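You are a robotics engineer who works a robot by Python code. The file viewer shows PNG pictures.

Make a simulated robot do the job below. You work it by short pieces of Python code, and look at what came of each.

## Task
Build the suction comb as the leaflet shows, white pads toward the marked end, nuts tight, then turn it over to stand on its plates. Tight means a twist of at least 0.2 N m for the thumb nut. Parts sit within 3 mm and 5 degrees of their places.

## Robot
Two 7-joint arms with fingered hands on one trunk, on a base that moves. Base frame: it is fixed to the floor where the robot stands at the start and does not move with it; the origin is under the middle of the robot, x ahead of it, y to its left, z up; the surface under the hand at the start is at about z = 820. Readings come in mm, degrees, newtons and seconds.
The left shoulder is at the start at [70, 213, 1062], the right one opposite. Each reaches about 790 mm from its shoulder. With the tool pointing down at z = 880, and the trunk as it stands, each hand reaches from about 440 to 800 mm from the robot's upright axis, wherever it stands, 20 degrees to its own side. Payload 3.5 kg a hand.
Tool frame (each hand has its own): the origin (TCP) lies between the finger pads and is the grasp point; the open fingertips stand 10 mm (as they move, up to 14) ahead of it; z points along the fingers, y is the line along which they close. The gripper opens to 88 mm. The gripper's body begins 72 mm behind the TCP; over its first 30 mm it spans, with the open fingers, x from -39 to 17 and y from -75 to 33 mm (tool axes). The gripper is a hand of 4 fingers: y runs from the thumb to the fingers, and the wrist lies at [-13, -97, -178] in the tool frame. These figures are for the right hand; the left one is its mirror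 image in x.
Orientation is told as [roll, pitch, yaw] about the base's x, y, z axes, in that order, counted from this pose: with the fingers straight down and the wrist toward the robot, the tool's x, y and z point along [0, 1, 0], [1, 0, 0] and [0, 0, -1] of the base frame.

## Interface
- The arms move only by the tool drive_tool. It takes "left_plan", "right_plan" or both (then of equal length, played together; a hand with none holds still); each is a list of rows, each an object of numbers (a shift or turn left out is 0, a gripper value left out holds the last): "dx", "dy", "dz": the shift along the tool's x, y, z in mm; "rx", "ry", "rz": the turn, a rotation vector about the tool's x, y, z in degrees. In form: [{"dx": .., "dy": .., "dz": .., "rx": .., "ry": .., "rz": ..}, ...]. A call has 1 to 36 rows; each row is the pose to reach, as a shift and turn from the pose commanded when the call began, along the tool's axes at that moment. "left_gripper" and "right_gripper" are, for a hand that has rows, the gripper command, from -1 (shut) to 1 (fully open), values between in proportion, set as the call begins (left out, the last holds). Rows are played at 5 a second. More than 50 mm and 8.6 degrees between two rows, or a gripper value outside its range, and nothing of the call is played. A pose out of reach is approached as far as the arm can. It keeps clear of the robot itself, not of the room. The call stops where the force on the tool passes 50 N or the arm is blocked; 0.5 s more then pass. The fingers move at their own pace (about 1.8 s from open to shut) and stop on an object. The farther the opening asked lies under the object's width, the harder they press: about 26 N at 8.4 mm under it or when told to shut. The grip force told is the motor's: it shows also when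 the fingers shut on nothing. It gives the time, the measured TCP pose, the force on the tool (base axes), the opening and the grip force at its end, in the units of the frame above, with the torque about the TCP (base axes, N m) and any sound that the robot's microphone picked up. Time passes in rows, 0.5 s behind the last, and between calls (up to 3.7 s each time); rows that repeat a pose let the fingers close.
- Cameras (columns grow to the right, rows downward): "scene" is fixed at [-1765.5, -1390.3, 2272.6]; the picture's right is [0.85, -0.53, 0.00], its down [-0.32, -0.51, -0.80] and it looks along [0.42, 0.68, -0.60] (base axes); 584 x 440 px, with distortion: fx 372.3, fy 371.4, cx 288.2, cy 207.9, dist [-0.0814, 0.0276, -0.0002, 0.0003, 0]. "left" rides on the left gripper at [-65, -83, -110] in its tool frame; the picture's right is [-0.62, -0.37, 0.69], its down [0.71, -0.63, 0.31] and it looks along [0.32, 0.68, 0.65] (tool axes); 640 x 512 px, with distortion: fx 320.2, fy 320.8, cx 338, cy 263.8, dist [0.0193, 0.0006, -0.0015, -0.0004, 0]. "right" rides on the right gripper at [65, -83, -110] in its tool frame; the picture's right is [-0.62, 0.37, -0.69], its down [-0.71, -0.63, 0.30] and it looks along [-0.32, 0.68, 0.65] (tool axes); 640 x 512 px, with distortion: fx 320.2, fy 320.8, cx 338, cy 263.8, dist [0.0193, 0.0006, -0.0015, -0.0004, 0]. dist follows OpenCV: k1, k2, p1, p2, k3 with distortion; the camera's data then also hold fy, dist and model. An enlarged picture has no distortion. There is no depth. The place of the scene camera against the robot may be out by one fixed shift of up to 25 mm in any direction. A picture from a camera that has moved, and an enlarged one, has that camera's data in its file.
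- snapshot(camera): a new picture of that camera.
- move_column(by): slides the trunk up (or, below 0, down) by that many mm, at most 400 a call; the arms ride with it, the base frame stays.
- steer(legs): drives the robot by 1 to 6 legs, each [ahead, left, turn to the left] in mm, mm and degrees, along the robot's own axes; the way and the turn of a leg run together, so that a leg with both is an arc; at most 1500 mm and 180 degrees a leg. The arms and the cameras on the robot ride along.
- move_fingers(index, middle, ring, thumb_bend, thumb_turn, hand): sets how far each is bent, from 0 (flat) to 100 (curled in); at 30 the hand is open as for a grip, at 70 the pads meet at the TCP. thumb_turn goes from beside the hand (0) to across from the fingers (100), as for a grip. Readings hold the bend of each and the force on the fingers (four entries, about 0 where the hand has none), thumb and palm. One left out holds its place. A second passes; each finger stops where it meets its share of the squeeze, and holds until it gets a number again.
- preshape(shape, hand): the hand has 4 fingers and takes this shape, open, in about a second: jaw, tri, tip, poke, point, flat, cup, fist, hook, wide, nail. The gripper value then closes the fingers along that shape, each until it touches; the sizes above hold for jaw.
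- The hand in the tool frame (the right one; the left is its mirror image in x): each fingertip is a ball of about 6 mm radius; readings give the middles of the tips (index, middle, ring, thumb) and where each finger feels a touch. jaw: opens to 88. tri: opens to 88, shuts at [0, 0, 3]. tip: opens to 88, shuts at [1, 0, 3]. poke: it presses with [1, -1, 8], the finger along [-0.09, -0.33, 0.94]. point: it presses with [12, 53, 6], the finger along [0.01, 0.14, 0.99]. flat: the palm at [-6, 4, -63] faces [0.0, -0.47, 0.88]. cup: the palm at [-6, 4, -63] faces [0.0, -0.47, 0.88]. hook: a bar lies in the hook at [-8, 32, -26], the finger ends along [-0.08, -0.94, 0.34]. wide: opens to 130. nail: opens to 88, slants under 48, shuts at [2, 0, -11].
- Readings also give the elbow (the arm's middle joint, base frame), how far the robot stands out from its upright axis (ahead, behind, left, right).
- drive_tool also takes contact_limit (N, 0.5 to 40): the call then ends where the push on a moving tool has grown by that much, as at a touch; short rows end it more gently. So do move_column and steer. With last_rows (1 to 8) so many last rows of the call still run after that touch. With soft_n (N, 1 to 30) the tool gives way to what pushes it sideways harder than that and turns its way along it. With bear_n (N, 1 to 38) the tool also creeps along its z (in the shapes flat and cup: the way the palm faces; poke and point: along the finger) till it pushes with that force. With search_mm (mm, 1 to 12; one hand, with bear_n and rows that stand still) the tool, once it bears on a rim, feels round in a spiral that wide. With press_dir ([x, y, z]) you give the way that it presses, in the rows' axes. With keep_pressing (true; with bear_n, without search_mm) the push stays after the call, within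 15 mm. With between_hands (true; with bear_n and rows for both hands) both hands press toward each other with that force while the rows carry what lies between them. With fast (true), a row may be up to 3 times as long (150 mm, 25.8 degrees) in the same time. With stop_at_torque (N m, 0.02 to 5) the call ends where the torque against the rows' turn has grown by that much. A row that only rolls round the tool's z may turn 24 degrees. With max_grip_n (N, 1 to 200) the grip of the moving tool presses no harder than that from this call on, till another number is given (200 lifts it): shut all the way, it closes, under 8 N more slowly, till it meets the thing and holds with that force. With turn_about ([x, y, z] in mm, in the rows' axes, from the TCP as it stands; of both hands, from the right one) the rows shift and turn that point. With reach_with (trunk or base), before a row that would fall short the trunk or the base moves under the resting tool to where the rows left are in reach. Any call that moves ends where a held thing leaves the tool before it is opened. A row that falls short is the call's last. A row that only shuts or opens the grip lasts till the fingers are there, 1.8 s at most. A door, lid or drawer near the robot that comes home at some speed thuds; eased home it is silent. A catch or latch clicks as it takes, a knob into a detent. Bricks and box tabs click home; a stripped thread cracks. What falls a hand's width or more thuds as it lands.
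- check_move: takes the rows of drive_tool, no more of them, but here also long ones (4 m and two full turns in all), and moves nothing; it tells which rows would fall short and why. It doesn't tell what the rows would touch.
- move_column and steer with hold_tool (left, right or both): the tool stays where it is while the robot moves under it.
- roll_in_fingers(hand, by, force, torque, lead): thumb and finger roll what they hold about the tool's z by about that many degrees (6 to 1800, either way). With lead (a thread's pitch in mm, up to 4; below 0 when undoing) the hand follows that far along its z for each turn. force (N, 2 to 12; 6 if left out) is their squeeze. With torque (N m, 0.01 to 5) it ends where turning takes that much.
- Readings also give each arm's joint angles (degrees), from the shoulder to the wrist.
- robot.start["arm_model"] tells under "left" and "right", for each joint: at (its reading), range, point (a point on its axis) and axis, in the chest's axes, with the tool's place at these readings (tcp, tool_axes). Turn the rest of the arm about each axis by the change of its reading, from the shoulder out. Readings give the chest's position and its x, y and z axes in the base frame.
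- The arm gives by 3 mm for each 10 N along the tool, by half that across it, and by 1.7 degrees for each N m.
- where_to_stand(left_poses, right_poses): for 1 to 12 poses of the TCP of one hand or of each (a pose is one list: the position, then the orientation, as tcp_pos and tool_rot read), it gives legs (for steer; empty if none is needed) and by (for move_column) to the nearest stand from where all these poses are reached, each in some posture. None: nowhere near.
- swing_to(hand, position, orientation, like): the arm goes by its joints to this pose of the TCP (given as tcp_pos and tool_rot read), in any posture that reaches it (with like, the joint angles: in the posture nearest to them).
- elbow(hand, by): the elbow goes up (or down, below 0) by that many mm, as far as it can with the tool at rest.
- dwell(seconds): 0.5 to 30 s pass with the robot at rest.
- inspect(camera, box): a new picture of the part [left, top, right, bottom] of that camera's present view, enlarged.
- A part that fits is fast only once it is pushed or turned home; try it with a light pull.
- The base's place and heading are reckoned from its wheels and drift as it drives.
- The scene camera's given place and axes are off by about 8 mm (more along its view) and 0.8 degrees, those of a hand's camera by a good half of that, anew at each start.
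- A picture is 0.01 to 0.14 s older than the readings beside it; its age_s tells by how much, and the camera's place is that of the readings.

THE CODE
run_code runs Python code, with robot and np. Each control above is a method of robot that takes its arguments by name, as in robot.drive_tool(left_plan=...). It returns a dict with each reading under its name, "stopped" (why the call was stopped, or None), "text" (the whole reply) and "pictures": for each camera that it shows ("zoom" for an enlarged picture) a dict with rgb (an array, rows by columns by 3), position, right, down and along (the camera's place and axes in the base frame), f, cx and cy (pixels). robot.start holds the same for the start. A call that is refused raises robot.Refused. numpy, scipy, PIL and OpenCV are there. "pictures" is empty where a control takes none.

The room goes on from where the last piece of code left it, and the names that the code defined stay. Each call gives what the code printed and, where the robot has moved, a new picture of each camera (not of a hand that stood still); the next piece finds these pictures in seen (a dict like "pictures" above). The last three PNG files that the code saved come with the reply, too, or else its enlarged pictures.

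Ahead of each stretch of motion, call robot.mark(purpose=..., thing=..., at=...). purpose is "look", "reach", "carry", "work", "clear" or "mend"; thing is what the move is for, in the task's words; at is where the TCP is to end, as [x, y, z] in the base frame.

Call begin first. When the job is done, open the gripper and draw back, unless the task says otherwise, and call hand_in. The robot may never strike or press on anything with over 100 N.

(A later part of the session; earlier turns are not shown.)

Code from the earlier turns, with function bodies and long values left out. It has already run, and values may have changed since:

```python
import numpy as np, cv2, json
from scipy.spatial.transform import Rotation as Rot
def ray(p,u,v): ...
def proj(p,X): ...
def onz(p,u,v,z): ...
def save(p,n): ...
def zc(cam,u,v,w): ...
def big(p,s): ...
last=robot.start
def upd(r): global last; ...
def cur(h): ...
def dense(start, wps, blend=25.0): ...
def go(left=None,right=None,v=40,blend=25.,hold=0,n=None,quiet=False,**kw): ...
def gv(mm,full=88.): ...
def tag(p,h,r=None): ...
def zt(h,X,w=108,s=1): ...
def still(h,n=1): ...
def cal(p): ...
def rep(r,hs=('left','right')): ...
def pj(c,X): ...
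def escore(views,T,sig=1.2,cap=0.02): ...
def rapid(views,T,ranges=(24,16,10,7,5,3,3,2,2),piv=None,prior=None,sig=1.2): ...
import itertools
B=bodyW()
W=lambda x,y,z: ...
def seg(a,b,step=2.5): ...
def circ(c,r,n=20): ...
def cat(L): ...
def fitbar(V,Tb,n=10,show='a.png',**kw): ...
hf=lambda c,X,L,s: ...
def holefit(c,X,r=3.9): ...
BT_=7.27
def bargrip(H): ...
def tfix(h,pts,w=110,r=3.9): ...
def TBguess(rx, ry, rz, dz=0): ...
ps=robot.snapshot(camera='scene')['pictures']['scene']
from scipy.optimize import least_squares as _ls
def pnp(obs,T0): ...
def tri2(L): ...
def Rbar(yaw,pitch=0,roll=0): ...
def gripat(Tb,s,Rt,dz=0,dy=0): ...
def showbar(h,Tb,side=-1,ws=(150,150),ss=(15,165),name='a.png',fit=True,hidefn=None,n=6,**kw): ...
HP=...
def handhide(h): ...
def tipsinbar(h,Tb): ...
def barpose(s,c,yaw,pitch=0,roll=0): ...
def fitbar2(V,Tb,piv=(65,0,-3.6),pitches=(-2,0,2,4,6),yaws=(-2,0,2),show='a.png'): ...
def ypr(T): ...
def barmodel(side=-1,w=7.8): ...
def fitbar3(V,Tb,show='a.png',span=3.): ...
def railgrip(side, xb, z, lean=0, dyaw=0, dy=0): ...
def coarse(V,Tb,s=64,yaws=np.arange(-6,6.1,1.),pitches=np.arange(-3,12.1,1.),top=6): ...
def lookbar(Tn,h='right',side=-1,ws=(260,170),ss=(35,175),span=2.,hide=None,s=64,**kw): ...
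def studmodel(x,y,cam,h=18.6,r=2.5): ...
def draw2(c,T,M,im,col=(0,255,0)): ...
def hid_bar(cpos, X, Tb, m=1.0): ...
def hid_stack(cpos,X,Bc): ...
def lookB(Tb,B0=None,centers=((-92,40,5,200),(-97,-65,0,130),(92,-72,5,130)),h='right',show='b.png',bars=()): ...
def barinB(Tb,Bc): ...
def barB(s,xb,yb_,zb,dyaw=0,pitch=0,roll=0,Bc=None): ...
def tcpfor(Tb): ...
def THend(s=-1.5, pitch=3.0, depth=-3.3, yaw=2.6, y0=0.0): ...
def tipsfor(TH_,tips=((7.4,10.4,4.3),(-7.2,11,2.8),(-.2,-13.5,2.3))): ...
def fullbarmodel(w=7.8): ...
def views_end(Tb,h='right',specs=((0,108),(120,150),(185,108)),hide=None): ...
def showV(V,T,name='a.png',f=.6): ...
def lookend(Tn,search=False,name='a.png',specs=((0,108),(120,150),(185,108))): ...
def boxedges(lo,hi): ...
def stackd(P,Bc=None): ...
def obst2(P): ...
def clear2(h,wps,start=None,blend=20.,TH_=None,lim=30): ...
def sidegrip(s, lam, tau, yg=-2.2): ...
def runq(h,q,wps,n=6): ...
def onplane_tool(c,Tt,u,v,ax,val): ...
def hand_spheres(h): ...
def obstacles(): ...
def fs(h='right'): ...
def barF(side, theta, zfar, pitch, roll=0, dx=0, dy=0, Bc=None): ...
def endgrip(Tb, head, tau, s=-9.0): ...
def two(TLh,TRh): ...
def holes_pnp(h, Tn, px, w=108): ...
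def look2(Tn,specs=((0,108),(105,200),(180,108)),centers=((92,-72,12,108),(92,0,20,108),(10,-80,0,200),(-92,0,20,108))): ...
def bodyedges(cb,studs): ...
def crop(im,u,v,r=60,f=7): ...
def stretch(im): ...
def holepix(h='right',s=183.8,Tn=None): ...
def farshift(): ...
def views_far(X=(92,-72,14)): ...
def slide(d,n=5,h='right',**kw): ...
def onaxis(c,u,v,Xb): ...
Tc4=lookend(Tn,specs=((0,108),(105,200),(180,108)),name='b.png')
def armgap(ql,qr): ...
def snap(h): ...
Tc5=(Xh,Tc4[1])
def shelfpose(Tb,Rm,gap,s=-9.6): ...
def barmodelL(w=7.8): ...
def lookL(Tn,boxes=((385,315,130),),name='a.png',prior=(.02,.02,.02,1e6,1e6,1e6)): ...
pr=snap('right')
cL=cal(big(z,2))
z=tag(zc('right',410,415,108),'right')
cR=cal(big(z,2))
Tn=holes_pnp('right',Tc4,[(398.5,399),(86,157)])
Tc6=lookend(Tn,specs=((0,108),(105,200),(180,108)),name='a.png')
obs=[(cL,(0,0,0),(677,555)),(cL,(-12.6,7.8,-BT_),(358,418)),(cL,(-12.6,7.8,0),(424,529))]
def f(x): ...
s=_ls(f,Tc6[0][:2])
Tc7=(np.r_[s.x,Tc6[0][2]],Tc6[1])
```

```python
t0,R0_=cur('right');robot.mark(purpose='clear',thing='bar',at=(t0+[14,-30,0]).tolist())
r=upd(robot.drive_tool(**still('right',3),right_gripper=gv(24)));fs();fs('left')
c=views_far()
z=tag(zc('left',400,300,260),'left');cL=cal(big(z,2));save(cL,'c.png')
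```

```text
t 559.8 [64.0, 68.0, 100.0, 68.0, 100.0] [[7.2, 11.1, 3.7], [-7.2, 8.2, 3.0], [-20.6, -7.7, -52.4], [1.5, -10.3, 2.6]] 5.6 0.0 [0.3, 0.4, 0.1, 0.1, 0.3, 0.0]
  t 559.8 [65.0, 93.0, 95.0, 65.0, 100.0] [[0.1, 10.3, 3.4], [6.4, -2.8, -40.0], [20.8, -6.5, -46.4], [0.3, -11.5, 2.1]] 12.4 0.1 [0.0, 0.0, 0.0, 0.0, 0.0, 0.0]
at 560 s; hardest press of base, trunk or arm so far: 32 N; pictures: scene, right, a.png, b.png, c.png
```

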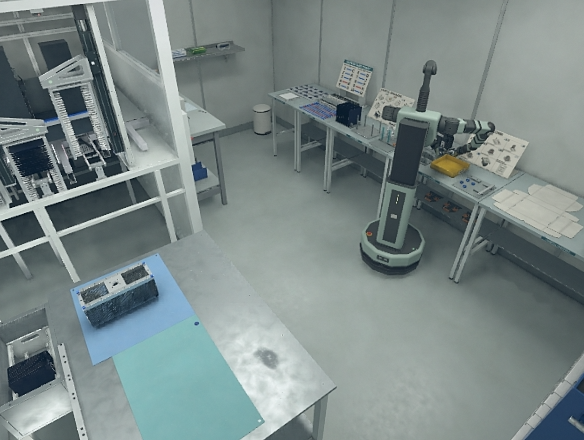

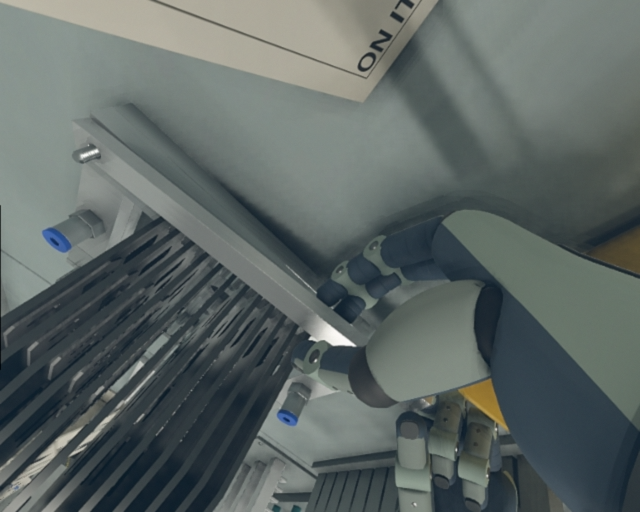

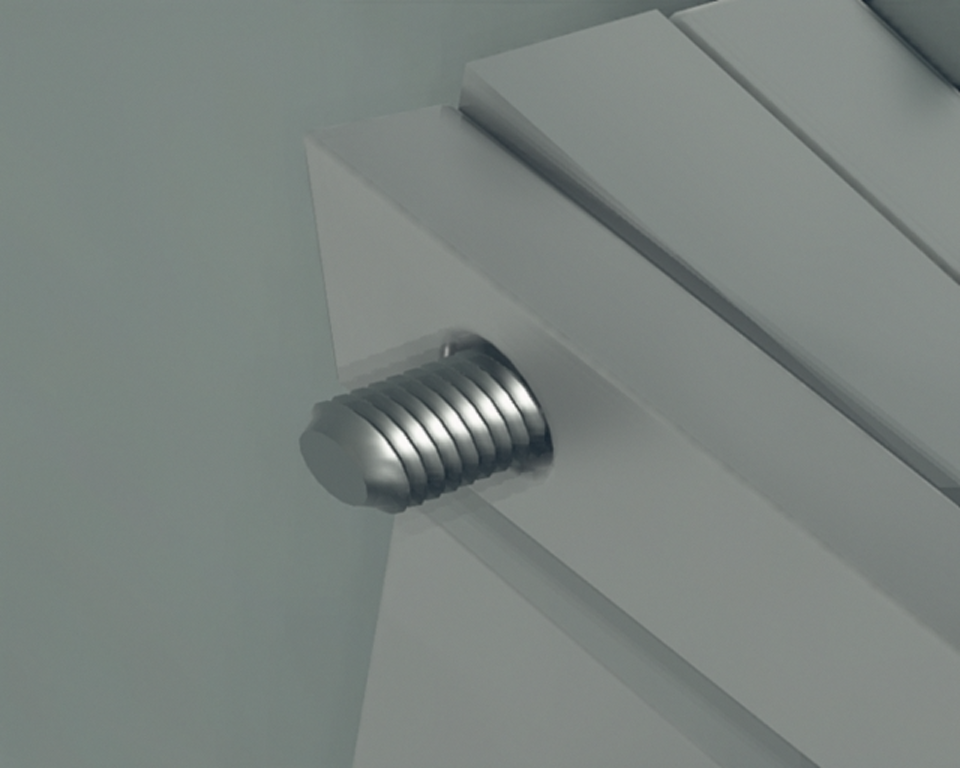

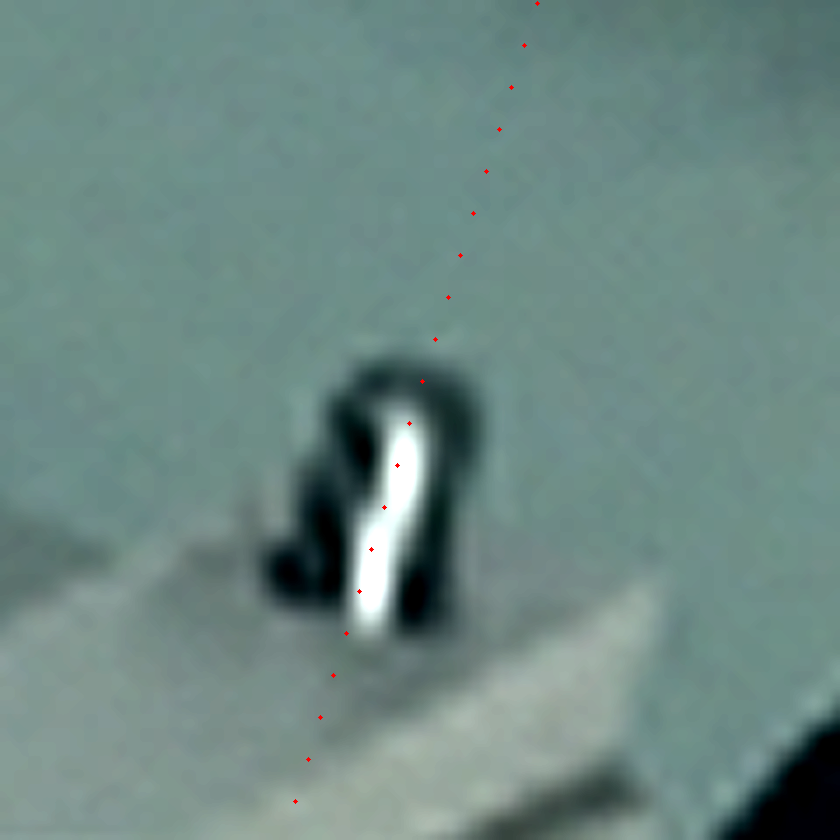

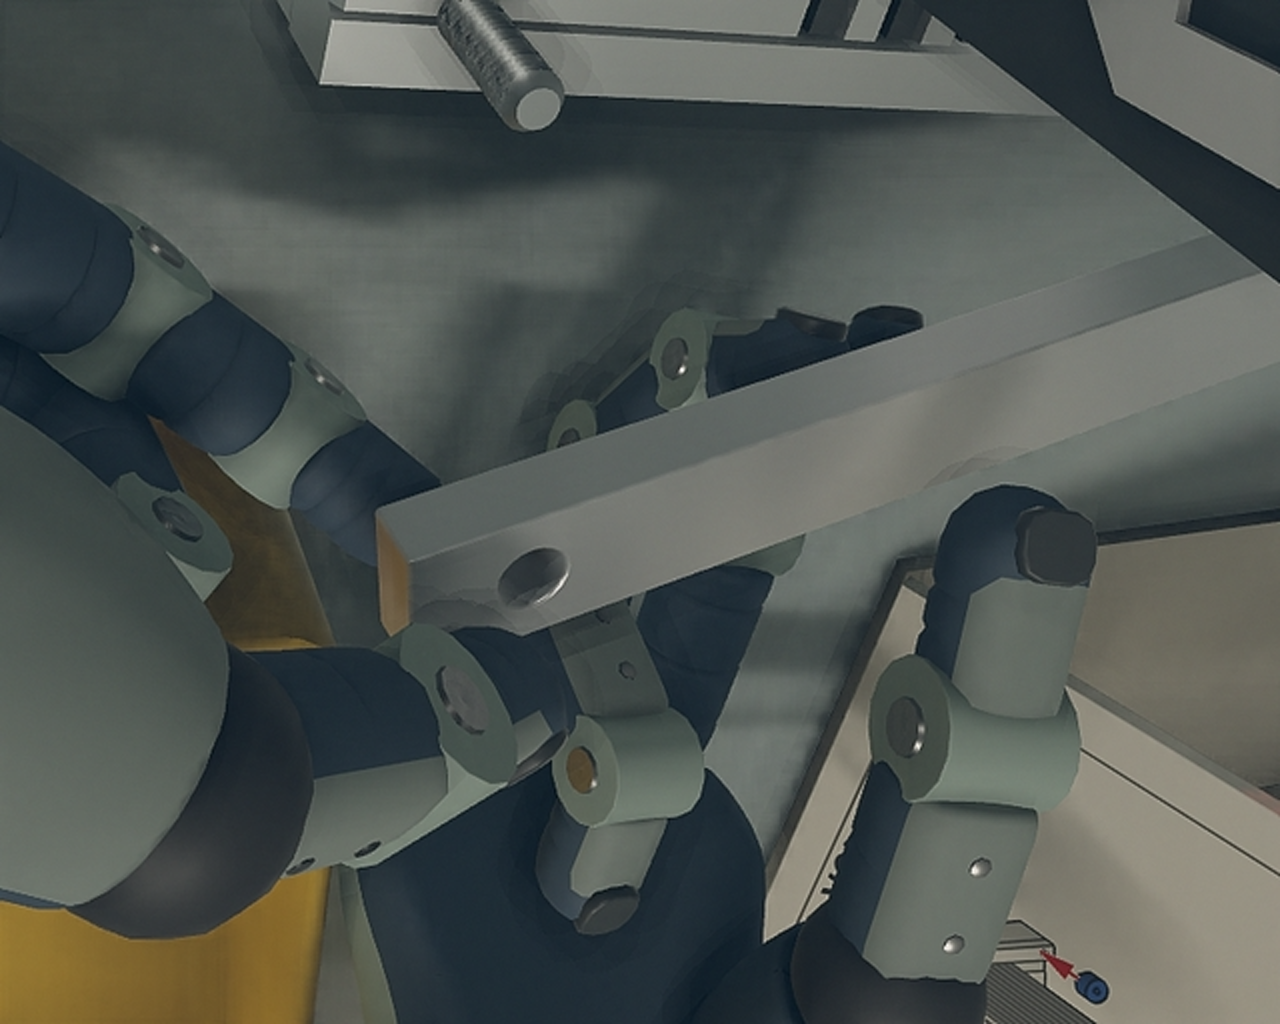

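```python
import inspect as _ins
rep(last);fs('right');fs('left')
pl_=snap('left');pr_=snap('right')
save(np.hstack([pl_['rgb'],pr_['rgb']]),'a.png')
u,v=proj(ps,W(-60,-90,20))
z=zc('scene',u,v,90);save(z,'b.png')
print(Tc6,Tc7)
```

```text
t 559.8 stopped: stopped in row 1 (left hand): the held thing left the tool; the commanded pose is now the measured one 
  left [717.4, 199.7, 873.8] [-0.1, 81.9, 149.7] F [0.1, -0.4, -0.5] T [0.02, -0.04, 0.01] op 12.4 gf 0.1 q [66, 2, 72, 84, 19, 32, 90]
  right [773.4, 203.9, 870.2] [34.5, 86.5, -64.4] F [1.1, 0.4, 0.0] T [0.05, -0.02, 0.03] op 5.6 gf 0.0 q [86, 54, 33, 94, -18, -7, 74]
  >> ['hardest press of base, trunk or arm so far: 32 N']
  t 559.8 [64.0, 68.0, 100.0, 68.0, 100.0] [[7.2, 11.1, 3.7], [-7.2, 8.2, 3.0], [-20.6, -7.7, -52.4], [1.5, -10.3, 2.6]] 5.6 0.0 [0.3, 0.4, 0.1, 0.1, 0.3, 0.0]
  t 559.8 [65.0, 93.0, 95.0, 65.0, 100.0] [[0.1, 10.3, 3.4], [6.4, -2.8, -40.0], [20.8, -6.5, -46.4], [0.3, -11.5, 2.1]] 12.4 0.1 [0.0, 0.0, 0.0, 0.0, 0.0, 0.0]
(array([729.36, 197.37, 878.6 ]), array([[ 0.97, -0.24,  0.11],
       [ 0.24,  0.97,  0.01],
       [-0.11,  0.02,  0.99]])) (array([728.67, 201.41, 878.6 ]), array([[ 0.97, -0.24,  0.11],
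       [ 0.24,  0.97,  0.01],
       [-0.11,  0.02,  0.99]]))
at 560 s; hardest press of base, trunk or arm so far: 32 N; pictures: a.png, b.png
```

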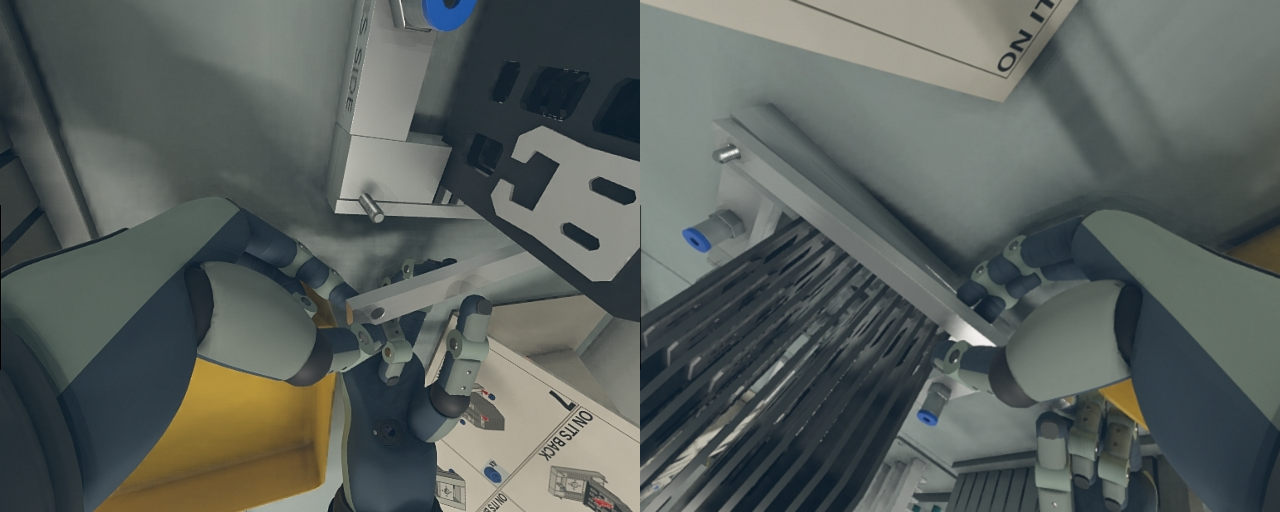

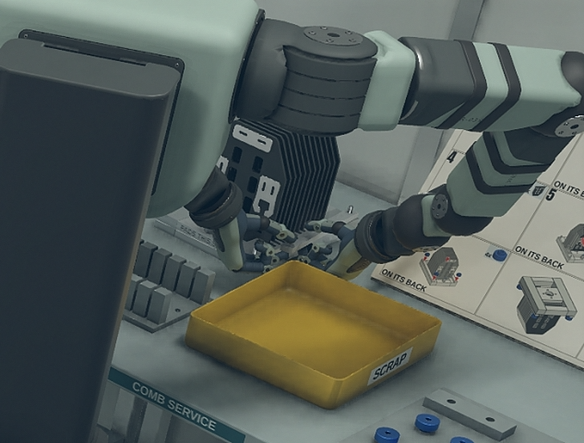

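```python
r=robot.snapshot(camera='left');print({k:v for k,v in r.items() if k not in('pictures','text')})
c=cal(zt('left',Tc6[0],110,1.5));save(c,'a.png')
c2=cal(zt('left',Tc6[0]+Tc6[1]@[30,0,0],260,1.5));save(c2,'b.png')
```

```text
{'stopped': None, 'taken': ''}
at 560 s; hardest press of base, trunk or arm so far: 32 N; pictures: a.png, b.png
```

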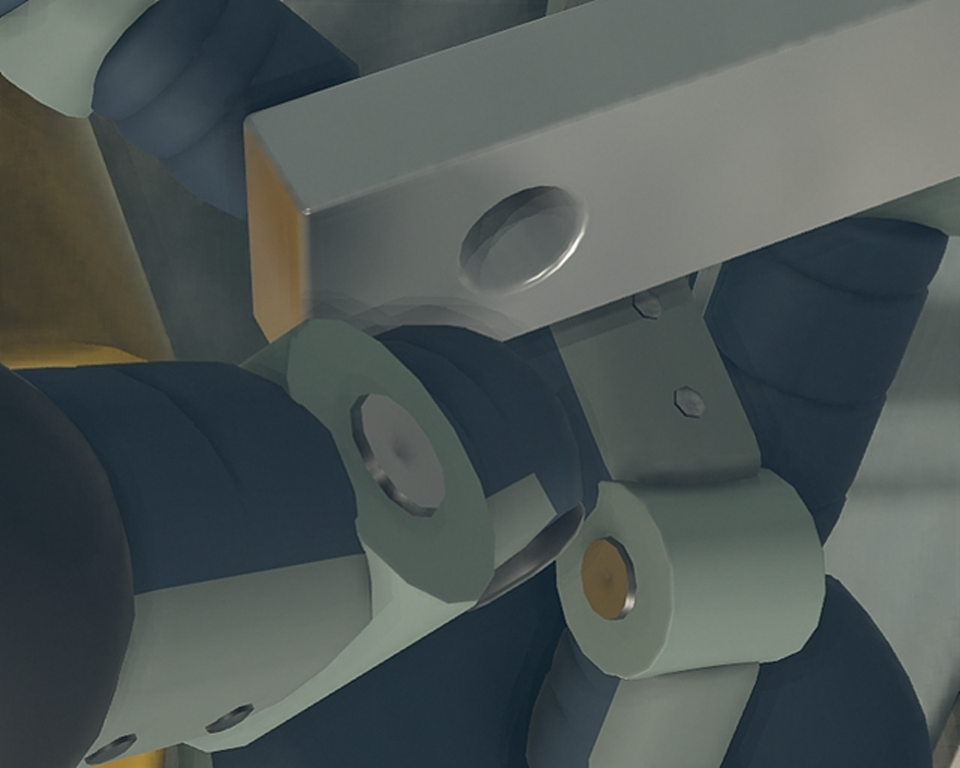

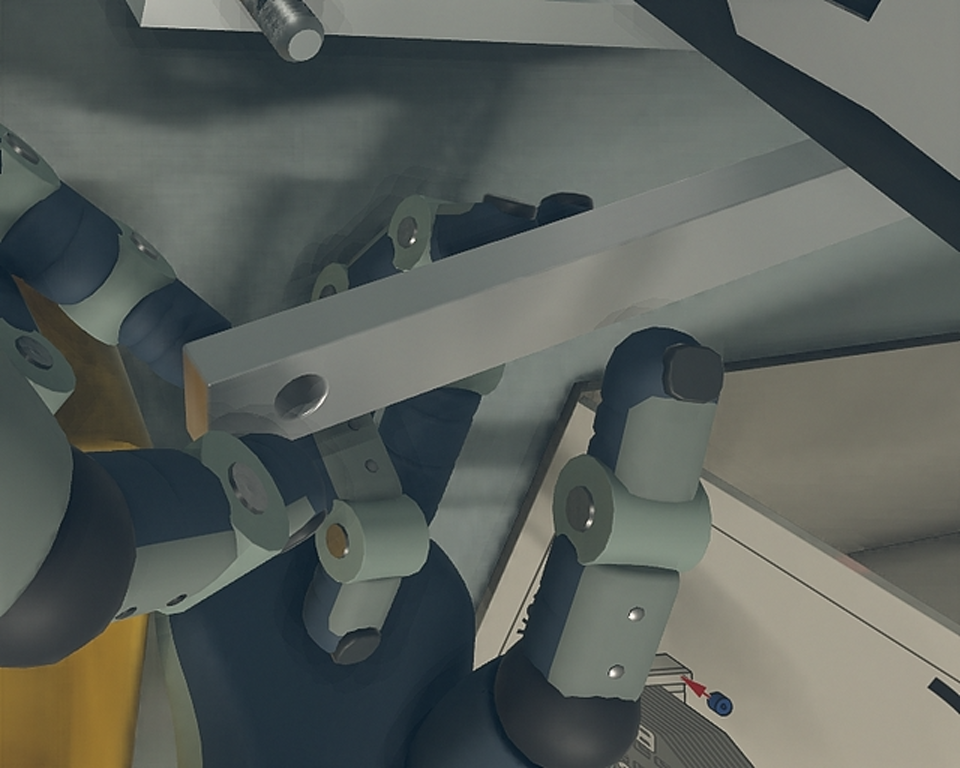

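```python
print(pl_['position'],pr_['position'])
TRc=cur('right')
for d in [(14,-30,3),(20,-32,6),(30,-35,10),(40,-35,20),(50,-30,30)]:
    T=(TRc[0]+d,TRc[1]);print(d,clear2('right',[(TRc[0]+[12,-26,1],TRc[1]),T]))
    camp=T[0]+T[1]@[65,-83,-110];print('   cam',camp.round(0),'stud in tool',(T[1].T@(W(-91.9,-71.9,18)-T[0])).round(0))
```

```text
[667.  304.4 972.4] [819.4  91.2 961.1]
(14, -30, 3) {('hand', 'tray'): (np.float64(2.0), 0.0, 14), ('hand', 'table'): (np.float64(16.2), 0.0, 6), ('hand', 'body'): (np.float64(24.5), 0.0, 1)}
   cam [832.  60. 964.] stud in tool [-74.   5.  58.]
(20, -32, 6) {('hand', 'tray'): (np.float64(2.0), 0.0, 14), ('hand', 'table'): (np.float64(16.2), 0.0, 6), ('hand', 'body'): (np.float64(24.5), 0.0, 1)}
   cam [838.  58. 967.] stud in tool [-80.   8.  60.]
(30, -35, 10) {('hand', 'tray'): (np.float64(2.0), 0.0, 14), ('hand', 'table'): (np.float64(16.2), 0.0, 6), ('hand', 'body'): (np.float64(24.5), 0.0, 1), ('hand', 'leaflet'): (np.float64(29.3), 0.98, 5)}
   cam [848.  55. 971.] stud in tool [-91.  12.  61.]
(40, -35, 20) {('hand', 'tray'): (np.float64(2.0), 0.0, 14), ('hand', 'table'): (np.float64(16.2), 0.0, 6), ('hand', 'body'): (np.float64(24.5), 0.0, 1), ('hand', 'leaflet'): (np.float64(24.4), 0.98, 5)}
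   cam [858.  55. 981.] stud in tool [-101.   21.   60.]
(50, -30, 30) {('hand', 'tray'): (np.float64(2.0), 0.0, 14), ('hand', 'table'): (np.float64(16.2), 0.0, 6), ('hand', 'body'): (np.float64(24.5), 0.0, 1), ('hand', 'leaflet'): (np.float64(20.8), 0.99, 5)}
   cam [868.  60. 991.] stud in tool [-110.   31.   54.]
at 560 s; hardest press of base, trunk or arm so far: 32 N; pictures: none, as the robot has not moved
```

```python
def raygap(cam,X,T,h):
    Sp,Sr=hand_spheres(h);P=T[0]+Sp[:-3]@T[1].T;d=X-cam;L=np.linalg.norm(d);d=d/L
    t=np.clip((P-cam)@d,0,L);return (np.linalg.norm(P-cam-t[:,None]*d,axis=1)-Sr[:-3]).min()
S0=W(-91.9,-71.9,20)
TLs=(cur('left')[0]+[-4,44,0],cur('left')[1])
qR=last['right_joint angles']
print(TRc[1].round(2))
for d in [(14,-30,3),(14,-35,30),(14,-35,50),(0,-40,60),(-20,-45,65)]:
  for dz in (0,15,30):
    for tl in (0,20):
        Rm=Rot.from_euler('z',dz,degrees=True).as_matrix()@TRc[1]@Rot.from_euler('x',-tl,degrees=True).as_matrix()
        T=(TRc[0]+d,Rm);camp=T[0]+T[1]@[65,-83,-110]
        pc=pr_;Rc=np.array([pc['right'],pc['down'],pc['along']])@TRc[1]@Rm.T;x=Rc@(S0-camp);uv=(338+320*x[0]/x[2],264+320*x[1]/x[2])
        cl=clear2('right',[(TRc[0]+[12,-26,1],TRc[1]),T],lim=15)
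        print(d,dz,tl,'z',Rm[:,2].round(2),'cam',camp.round(0),'gapR %.0f gapL %.0f'%(raygap(camp,S0,T,'right'),raygap(camp,S0,TLs,'left')),np.round(uv),{k[1]:v[:2] for k,v in cl.items() if k[1]!='tray'})
```

```text
[[ 0.99  0.03  0.16]
 [-0.15 -0.06  0.99]
 [ 0.03 -1.   -0.05]]
(14, -30, 3) 0 0 z [ 0.16  0.99 -0.05] cam [832.  60. 964.] gapR 1 gapL 1 [340. 407.] {}
(14, -30, 3) 0 20 z [ 0.16  0.91 -0.39] cam [837.  96. 995.] gapR 7 gapL 1 [331. 438.] {}
(14, -30, 3) 15 0 z [-0.11  0.99 -0.05] cam [860.  75. 964.] gapR 8 gapL 1 [307. 393.] {}
(14, -30, 3) 15 20 z [-0.09  0.92 -0.39] cam [855. 112. 995.] gapR 15 gapL 1 [292. 431.] {}
(14, -30, 3) 30 0 z [-0.36  0.93 -0.05] cam [883.  98. 964.] gapR 13 gapL 1 [276. 376.] {'leaflet': (np.float64(-6.8), 0.99)}
(14, -30, 3) 30 20 z [-0.32  0.86 -0.39] cam [869. 131. 995.] gapR 24 gapL 1 [255. 418.] {}
(14, -35, 30) 0 0 z [ 0.16  0.99 -0.05] cam [832.  55. 991.] gapR -6 gapL 1 [349. 375.] {}
(14, -35, 30) 0 20 z [ 0.16  0.91 -0.39] cam [ 837.   91. 1022.] gapR 2 gapL 1 [330. 405.] {}
(14, -35, 30) 15 0 z [-0.11  0.99 -0.05] cam [860.  70. 991.] gapR -3 gapL 1 [317. 362.] {}
(14, -35, 30) 15 20 z [-0.09  0.92 -0.39] cam [ 855.  107. 1022.] gapR 12 gapL 1 [295. 398.] {}
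(14, -35, 30) 30 0 z [-0.36  0.93 -0.05] cam [883.  93. 991.] gapR 6 gapL 1 [288. 345.] {'leaflet': (np.float64(5.0), 0.99)}
(14, -35, 30) 30 20 z [-0.32  0.86 -0.39] cam [ 869.  126. 1022.] gapR 19 gapL 1 [261. 385.] {}
(14, -35, 50) 0 0 z [ 0.16  0.99 -0.05] cam [ 832.   55. 1011.] gapR -4 gapL 1 [357. 354.] {}
(14, -35, 50) 0 20 z [ 0.16  0.91 -0.39] cam [ 837.   91. 1042.] gapR -1 gapL 1 [333. 383.] {}
(14, -35, 50) 15 0 z [-0.11  0.99 -0.05] cam [ 860.   70. 1011.] gapR -5 gapL 1 [327. 342.] {}
(14, -35, 50) 15 20 z [-0.09  0.92 -0.39] cam [ 855.  107. 1042.] gapR 5 gapL 1 [300. 377.] {}
(14, -35, 50) 30 0 z [-0.36  0.93 -0.05] cam [ 883.   93. 1011.] gapR 2 gapL 1 [300. 326.] {'leaflet': (np.float64(13.4), 0.99)}
(14, -35, 50) 30 20 z [-0.32  0.86 -0.39] cam [ 869.  126. 1042.] gapR 14 gapL 1 [269. 364.] {}
(0, -40, 60) 0 0 z [ 0.16  0.99 -0.05] cam [ 818.   50. 1021.] gapR 0 gapL 1 [345. 335.] {}
(0, -40, 60) 0 20 z [ 0.16  0.91 -0.39] cam [ 823.   86. 1052.] gapR -2 gapL 1 [317. 367.] {}
(0, -40, 60) 15 0 z [-0.11  0.99 -0.05] cam [ 846.   65. 1021.] gapR 1 gapL 1 [318. 321.] {}
(0, -40, 60) 15 20 z [-0.09  0.92 -0.39] cam [ 841.  102. 1052.] gapR 7 gapL 1 [287. 357.] {}
(0, -40, 60) 30 0 z [-0.36  0.93 -0.05] cam [ 869.   88. 1021.] gapR 6 gapL 1 [294. 304.] {}
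(0, -40, 60) 30 20 z [-0.32  0.86 -0.39] cam [ 855.  121. 1052.] gapR 18 gapL 1 [260. 342.] {}
(-20, -45, 65) 0 0 z [ 0.16  0.99 -0.05] cam [ 798.   45. 1026.] gapR -1 gapL 1 [326. 317.] {}
(-20, -45, 65) 0 20 z [ 0.16  0.91 -0.39] cam [ 803.   81. 1057.] gapR 4 gapL 1 [295. 351.] {}
(-20, -45, 65) 15 0 z [-0.11  0.99 -0.05] cam [ 826.   60. 1026.] gapR 2 gapL 1 [302. 301.] {}
(-20, -45, 65) 15 20 z [-0.09  0.92 -0.39] cam [ 821.   97. 1057.] gapR 14 gapL 1 [269. 338.] {}
(-20, -45, 65) 30 0 z [-0.36  0.93 -0.05] cam [ 849.   83. 1026.] gapR 14 gapL 1 [282. 281.] {}
(-20, -45, 65) 30 20 z [-0.32  0.86 -0.39] cam [ 835.  116. 1057.] gapR 25 gapL 1 [246. 319.] {}
at 560 s; hardest press of base, trunk or arm so far: 32 N; pictures: none, as the robot has not moved
```

```python
Rm=Rot.from_euler('z',15,degrees=True).as_matrix()@TRc[1]@Rot.from_euler('x',-20,degrees=True).as_matrix()
Tw=(TRc[0]+[16,-38,30],Rm)
wps=[(TRc[0]+[11,-25,1],TRc[1]),Tw]
print(runq('right',np.array(last['right_joint angles']),wps))
print(clear2('right',wps,blend=6,lim=20))
X=dense(TRc,wps,6)
Sp,Sr=hand_spheres('right')
for i in np.linspace(0,len(X)-1,9).astype(int):
    R=Rot.from_quat(X[i,3:]).as_matrix();P=X[i,:3]+Sp@R.T;o=obst2(P);print(X[i,:3].round(0),(o['tray']-Sr).min().round(1),(o['tray']-Sr).argmin(), 'tipsinbar',(Tc6[1].T@(X[i,:3]+R@[7,20,3]-Tc6[0])).round(1))
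```

```text
   [789. 166. 900.] [  5.  67. -79.] [106  51  27  93  11 -20  68] 31 51 0.0
[106.34  51.38  27.24  92.82  11.22 -19.54  67.64]
{('hand', 'tray'): (np.float64(2.0), 0.0, 14), ('hand', 'table'): (np.float64(16.2), 0.0, 6)}
[773. 204. 870.] 2.0 14 tipsinbar [ 54.9  -5.8 -22.4]
[781. 187. 871.] 7.8 14 tipsinbar [ 58.  -24.  -21.1]
[785. 178. 874.] 14.0 14 tipsinbar [ 59.2 -34.2 -18. ]
[786. 176. 878.] 18.4 11 tipsinbar [ 58.8 -36.9 -13.6]
[786. 174. 882.] 22.0 11 tipsinbar [ 58.4 -39.7  -9.1]
[787. 172. 887.] 27.2 11 tipsinbar [ 58.1 -42.5  -4.5]
[788. 170. 891.] 33.7 11 tipsinbar [ 57.7 -45.2   0.1]
[789. 168. 896.] 40.9 11 tipsinbar [ 57.4 -48.    4.7]
[789. 166. 900.] 48.6 11 tipsinbar [ 57.1 -50.8   9.4]
at 560 s; hardest press of base, trunk or arm so far: 32 N; pictures: none, as the robot has not moved
```

```python
robot.mark(purpose='clear',thing='bar',at=Tw[0].round().tolist())
r=go(right=wps,v=12,blend=6)
fs('right');fs('left');rep(last,['left'])
c=cal(zt('left',Tc6[0]+[0,15,-5],200,1.5));save(c,'a.png')
c2=cal(zt('right',S0+[0,-20,0],160,1.5));save(c2,'b.png')
```

```text
t 564.5 stopped: None 
  right [789.5, 167.7, 899.9] [5.3, 67.2, -79.4] F [-1.0, 0.4, -0.8] T [0.0, 0.0, -0.01] op 22.6 gf 0.1 q [109, 49, 22, 94, 7, -19, 70]
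  >> ['hardest press of base, trunk or arm so far: 32 N']
  t 564.5 [59.0, 59.0, 95.0, 60.0, 100.0] [[7.1, 17.5, 3.3], [-7.1, 18.0, 4.3], [-21.5, -6.1, -47.2], [0.6, -19.1, 3.0]] 22.6 0.1 [0.0, 0.0, 0.0, 0.0, 0.0, 0.1]
  t 564.5 [64.0, 93.0, 95.0, 64.0, 100.0] [[0.1, 12.4, 2.7], [6.4, -2.8, -40.0], [20.8, -6.5, -46.4], [0.3, -11.5, 2.1]] 12.3 0.0 [0.4, 0.0, 0.1, 0.1, 0.1, 0.0]
t 564.5 stopped: None 
  left [717.4, 199.8, 873.7] [0.0, 81.9, 149.7] F [-0.2, 1.3, -0.4] T [-0.01, 0.01, -0.01] op 12.3 gf 0.0 q [66, 2, 72, 84, 19, 32, 90]
  >> ['hardest press of base, trunk or arm so far: 32 N']
at 564 s; hardest press of base, trunk or arm so far: 32 N; pictures: scene, right, a.png, b.png
```

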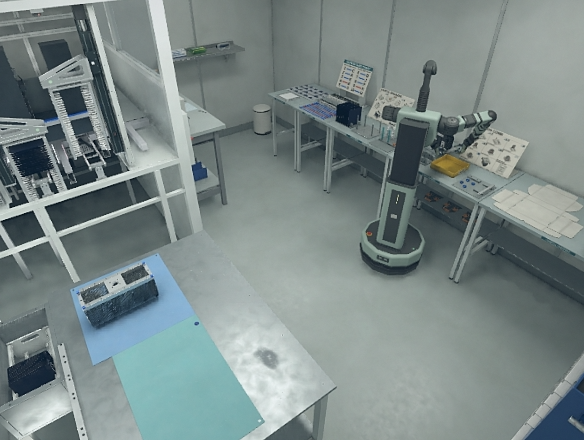

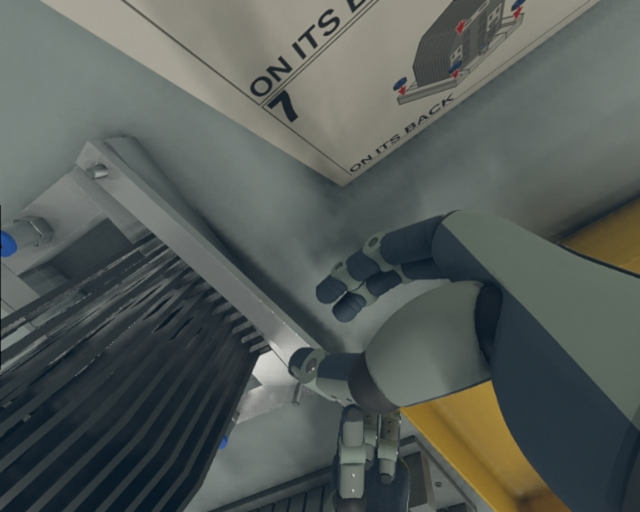

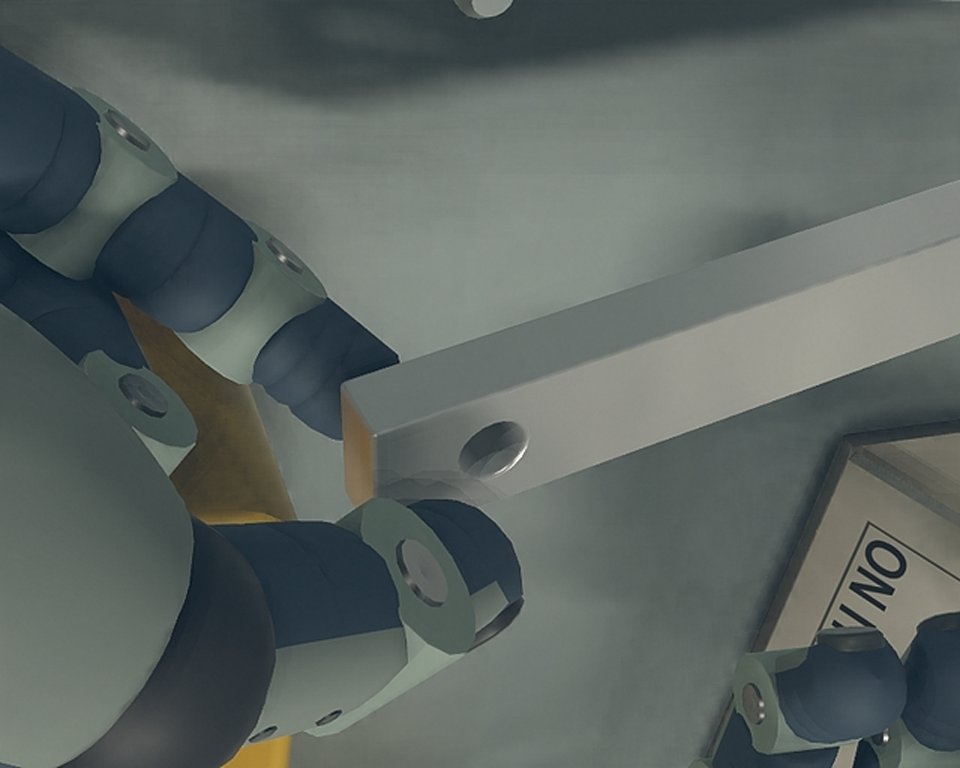

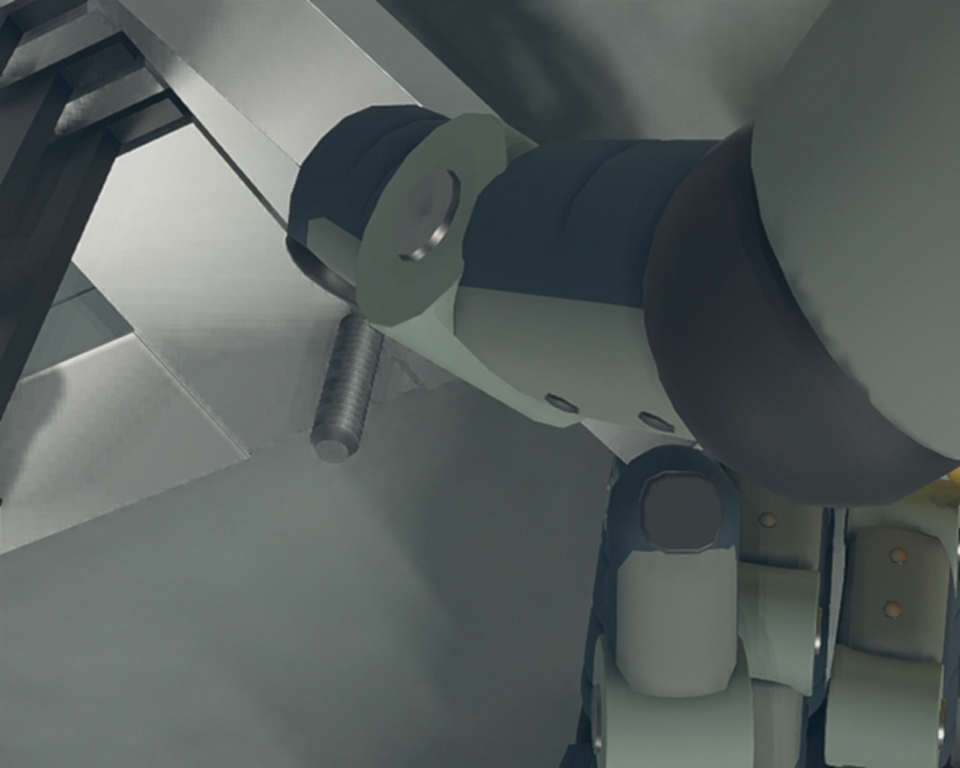

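```python
from scipy.optimize import least_squares
def fitpl(c,pts,lines,T0,far=None,wf=3.,extra=None):
    # pts: [(model xyz,(u,v))], lines: [(model a, model b,(u,v))]
    def mk(x): return (T0[0]+x[:3],Rot.from_rotvec(x[3:],degrees=True).as_matrix()@T0[1])
    def res(x):
        T=mk(x);o=[]
        for m,uv in pts: o+=list(pj(c,(T[0]+T[1]@np.array(m,float))[None])[0][0]-uv)
        for a,b,uv in lines:
            A,B_=pj(c,np.array([T[0]+T[1]@np.array(a,float),T[0]+T[1]@np.array(b,float)]))[0];d=(B_-A)/np.linalg.norm(B_-A);o.append((np.array(uv)-A)@[-d[1],d[0]])
        if far is not None: o+=list((T[0]+T[1]@[183.8,0,-BT_]-far)*wf)
        if extra: o+=list(extra(T))
        return np.array(o)
    s=least_squares(res,np.zeros(6));return mk(s.x),s.fun.round(1)
cL=c;cR=c2
pts=[((-12.6,7.8,-BT_),(341,387)),((-12.6,7.8,0),(376,436)),((0,0,0),(495,449))]
lines=[((0,7.8,-BT_),(60,7.8,-BT_),(958,182)),((0,7.8,0),(60,7.8,0),(958,235)),((0,-7.8,0),(60,-7.8,0),(958,335)),((0,-7.8,0),(60,-7.8,0),(510,496)),((-12.6,7.8,0),(-12.6,-7.8,0),(374,497))]
T,f=fitpl(cL,pts,lines,Tc6,far=W(91.9,-71.9,1.5),wf=1)
print(T[0],ypr(T),f,tipsinbar('left',T));barinB(T,B)
cs=cal(zt('left',S0,108,1.5));save(cs,'a.png')
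print(pj(cs,np.array([W(-91.9,-71.9,18.4),W(-91.9,-71.9,0)]))[0],pj(cR,np.array([W(-91.9,-71.9,18.4),W(-91.9,-71.9,0)]))[0])
```

```text
[729.83 201.51 874.78] [12.27  7.08  0.62] [ 1.4 -2.2 -1.6 -0.3 -1.6  1.9  0.5 -1.   0.8 -1.1  1.6 -0.4  1.  -1. ] [[-10.1, 0.1, -15.1], [-46.3, 22.8, 1.4], [-11.1, -1.7, 8.7]]
 in body: ypr [13.35  7.08  0.62] s at near stud -7.1 under there [ -92.8 -114.7   24. ] near hole [ -85.9 -113.    23.2] far hole [ 91.5 -70.9   0.5] far end [103.7 -68.   -1. ]
[[519.26 306.13]
 [391.64 134.52]] [[339.58 450.69]
 [369.37 328.47]]
at 564 s; hardest press of base, trunk or arm so far: 32 N; pictures: a.png
```

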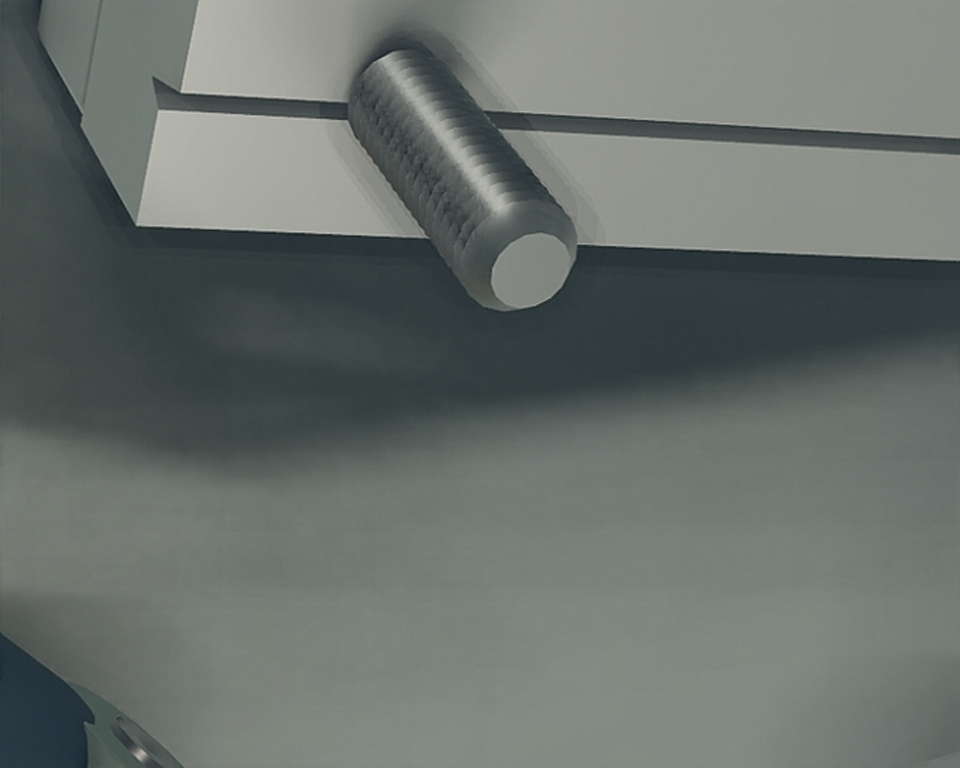

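```python
SL=onz(cs,531,271,862.8);SR=onz(cR,333,452,862.8);print(SL,SR,W(-91.9,-71.9,18.4),tri2([(cs,(531,271)),(cR,(333,452))]))
off=SL-W(-91.9,-71.9,18.4)
T,f=fitpl(cL,pts,lines,Tc6,far=W(91.9,-71.9,1.5)+off,wf=1,extra=lambda T:[(tipsinbar_('left',T)[2]+13.3)*1.0] if False else [])
print(T[0],ypr(T),f,tipsinbar('left',T))
TLc=cur('left');tip=TLc[0]+TLc[1]@np.array(last['left_fingertips'][0]);piv=W(91.9,-71.9,0)+off
hu=T[0]+T[1]@[0,0,-BT_];a0=np.degrees(np.arctan2(*(piv-hu)[[1,0]]));a1=np.degrees(np.arctan2(*(piv-SL)[[1,0]]));print(hu,a0,a1,np.linalg.norm((piv-hu)[:2]),np.linalg.norm((piv-SL)[:2]))
def arcL(dth):
    Rz_=Rot.from_euler('z',dth,degrees=True).as_matrix();p=piv+Rz_@(tip-piv);return (TLc[0]+p-tip,TLc[1])
dth=a1-a0+1.3
wps=[arcL(dth*k) for k in (0.25,.5,.75,1)]
print([w_[0].round(1) for w_ in wps],clear2('left',wps,blend=3,lim=20), 'tip rel stud at end',(arcL(a1-a0)[0]-TLc[0]+tip-SL).round(1))
```

```text
[723.9 244.5 862.8] [723.94 243.47 862.8 ] [723.76 242.64 862.8 ] (array([723.86, 244.06, 862.42]), [0.3, 0.3])
[729.92 201.41 874.67] [12.59  6.81  0.71] [ 1.4 -2.1 -1.9 -0.1 -1.4  1.8  0.7 -0.9  0.7 -1.   1.8 -0.5  0.1 -0.2] [[-10.3, 0.3, -15.0], [-46.2, 23.2, 1.7], [-11.2, -1.5, 8.9]]
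[729.06 201.31 867.45] 12.539025262528758 -1.0799999999999965 182.97395694019664 183.80000000000004
[array([715.4, 210. , 873.7]), array([714. , 220.4, 873.7]), array([713.1, 230.8, 873.7]), array([712.8, 241.2, 873.7])] {('hand', 'tray'): (np.float64(1.3), 0.0, 1), ('hand', 'body'): (np.float64(8.7), 0.89, 4)} tip rel stud at end [-10.3   0.5  -1.8]
at 564 s; hardest press of base, trunk or arm so far: 32 N; pictures: none, as the robot has not moved
```

```python
robot.mark(purpose='carry',thing='bar',at=arcL(a1-a0)[0].round().tolist())
r=go(left=wps,n=11,blend=3)
fs('left')
cL=cal(zt('left',SL+[0,-3,6],120,1.5));save(cL,'a.png')
cR=cal(zt('right',SR+[0,-3,6],108,1.5));save(cR,'b.png')
```

```text
t 566.8 stopped: None 
  left [711.9, 238.9, 874.7] [-0.3, 81.9, 149.8] F [-0.8, -0.7, -0.6] T [0.02, -0.03, -0.01] op 11.7 gf 0.0 q [68, 9, 71, 88, 17, 30, 88]
  >> ['hardest press of base, trunk or arm so far: 32 N']
  t 566.8 [64.0, 93.0, 95.0, 64.0, 100.0] [[-0.3, 12.2, 3.5], [6.4, -2.8, -40.0], [20.8, -6.5, -46.4], [0.3, -11.5, 2.1]] 11.7 0.0 [0.2, 0.0, 0.1, 0.1, 0.0, 0.0]
at 567 s; hardest press of base, trunk or arm so far: 32 N; pictures: scene, left, a.png, b.png
```

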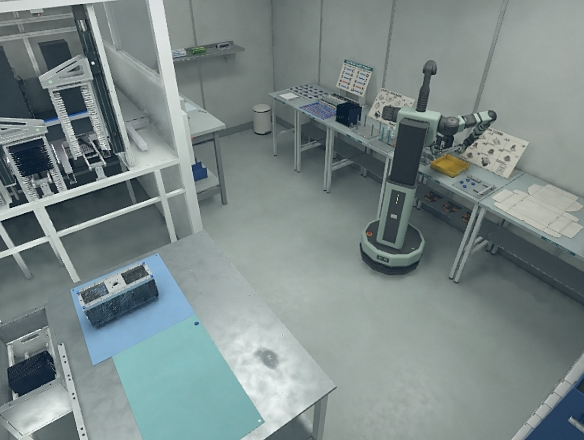

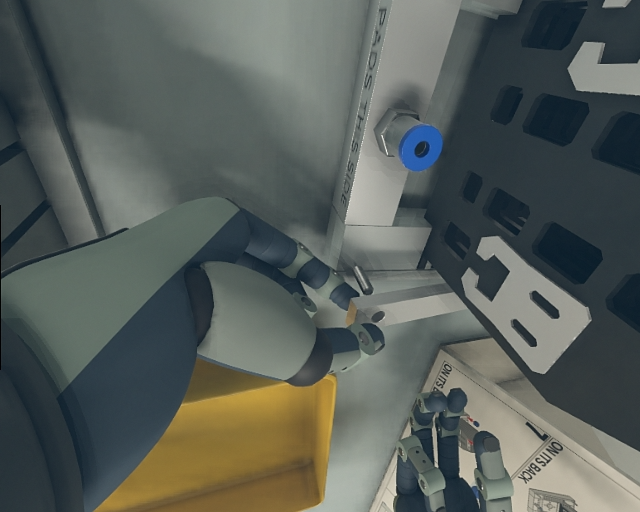

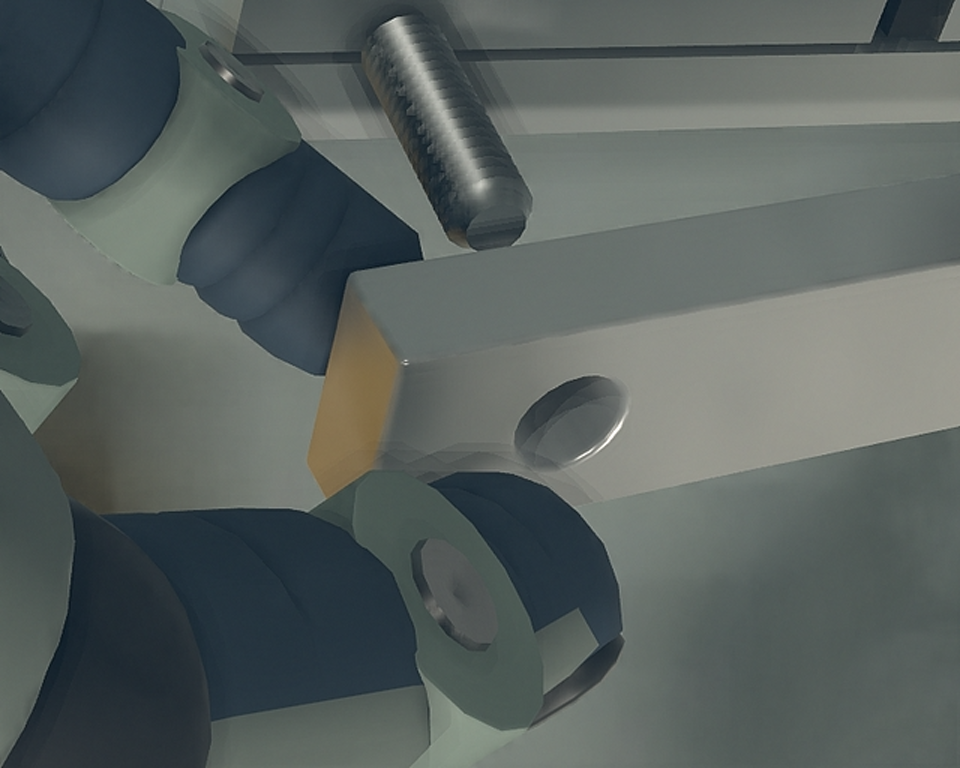

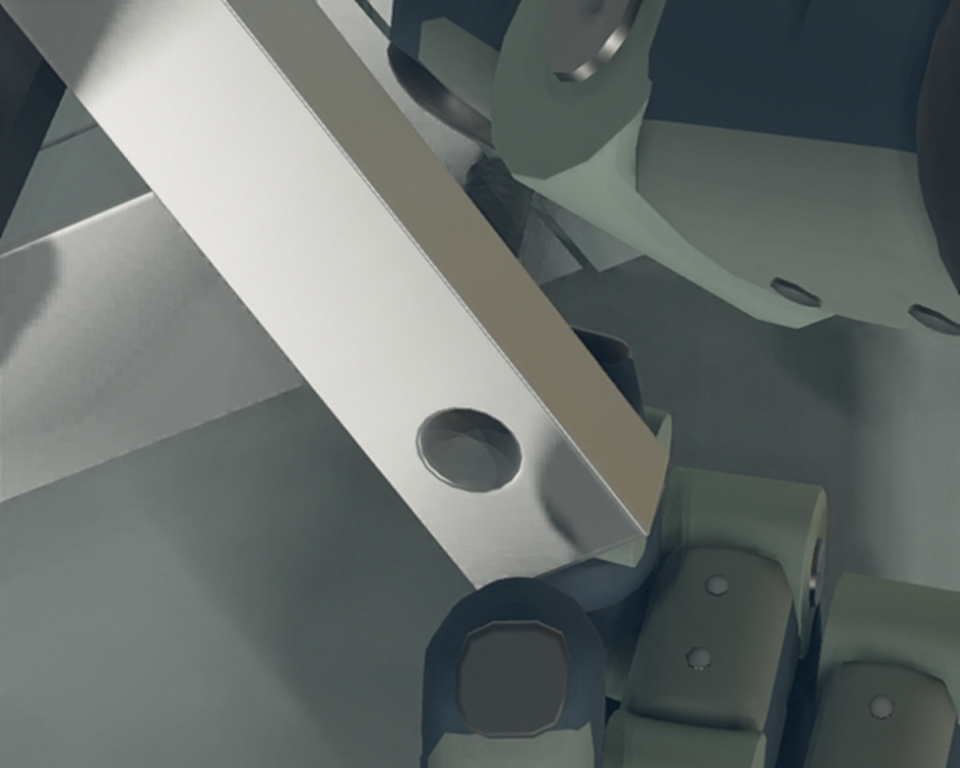

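```python
Sn=np.array([723.86,244.06,862.6])
def pin(c,uv,S):
    q=dict(c);d=ray(c,*uv);o=c['position'];q['position']=o+(S-(o+((S-o)@d)*d));return q
def pinX(c,X,S):
    q=dict(c);o=c['position'];d=(X-o)/np.linalg.norm(X-o);q['position']=o+(S-(o+((S-o)@d)*d));return q
qL=pin(cL,(496,222),Sn);qR_=pinX(cR,SR,Sn)
print(qL['position']-cL['position'],qR_['position']-cR['position'])
Hh,e=tri2([(qL,(572,423)),(qR_,(469,449))]);print(Hh-Sn,e)
nb=Rbar(0,7.0,0)[:,2];print('under',Hh-BT_*nb-Sn)
```

```text
[ 0.37  1.   -0.68] [0.19 0.31 0.11]
[ 2.14 -5.79 11.62] [0.2, 0.2]
under [ 1.25 -5.79  4.4 ]
at 567 s; hardest press of base, trunk or arm so far: 32 N; pictures: none, as the robot has not moved
```

```python
slide([-0.3,5.5,-0.5],n=4,h='left')
cL=cal(zt('left',SL+[0,0,4],120,1.5));save(cL,'a.png')
cR=cal(zt('right',SR+[0,-3,6],108,1.5));save(cR,'b.png')
```

```text
t 567.9 stopped: None 
  left [711.4, 244.9, 874.3] [-0.2, 81.9, 149.8] F [-0.6, -0.3, -0.1] T [-0.02, 0.0, -0.01] op 10.9 gf 0.2 q [68, 10, 71, 89, 17, 29, 88]
  >> ['hardest press of base, trunk or arm so far: 32 N']
at 568 s; hardest press of base, trunk or arm so far: 32 N; pictures: scene, left, a.png, b.png
```

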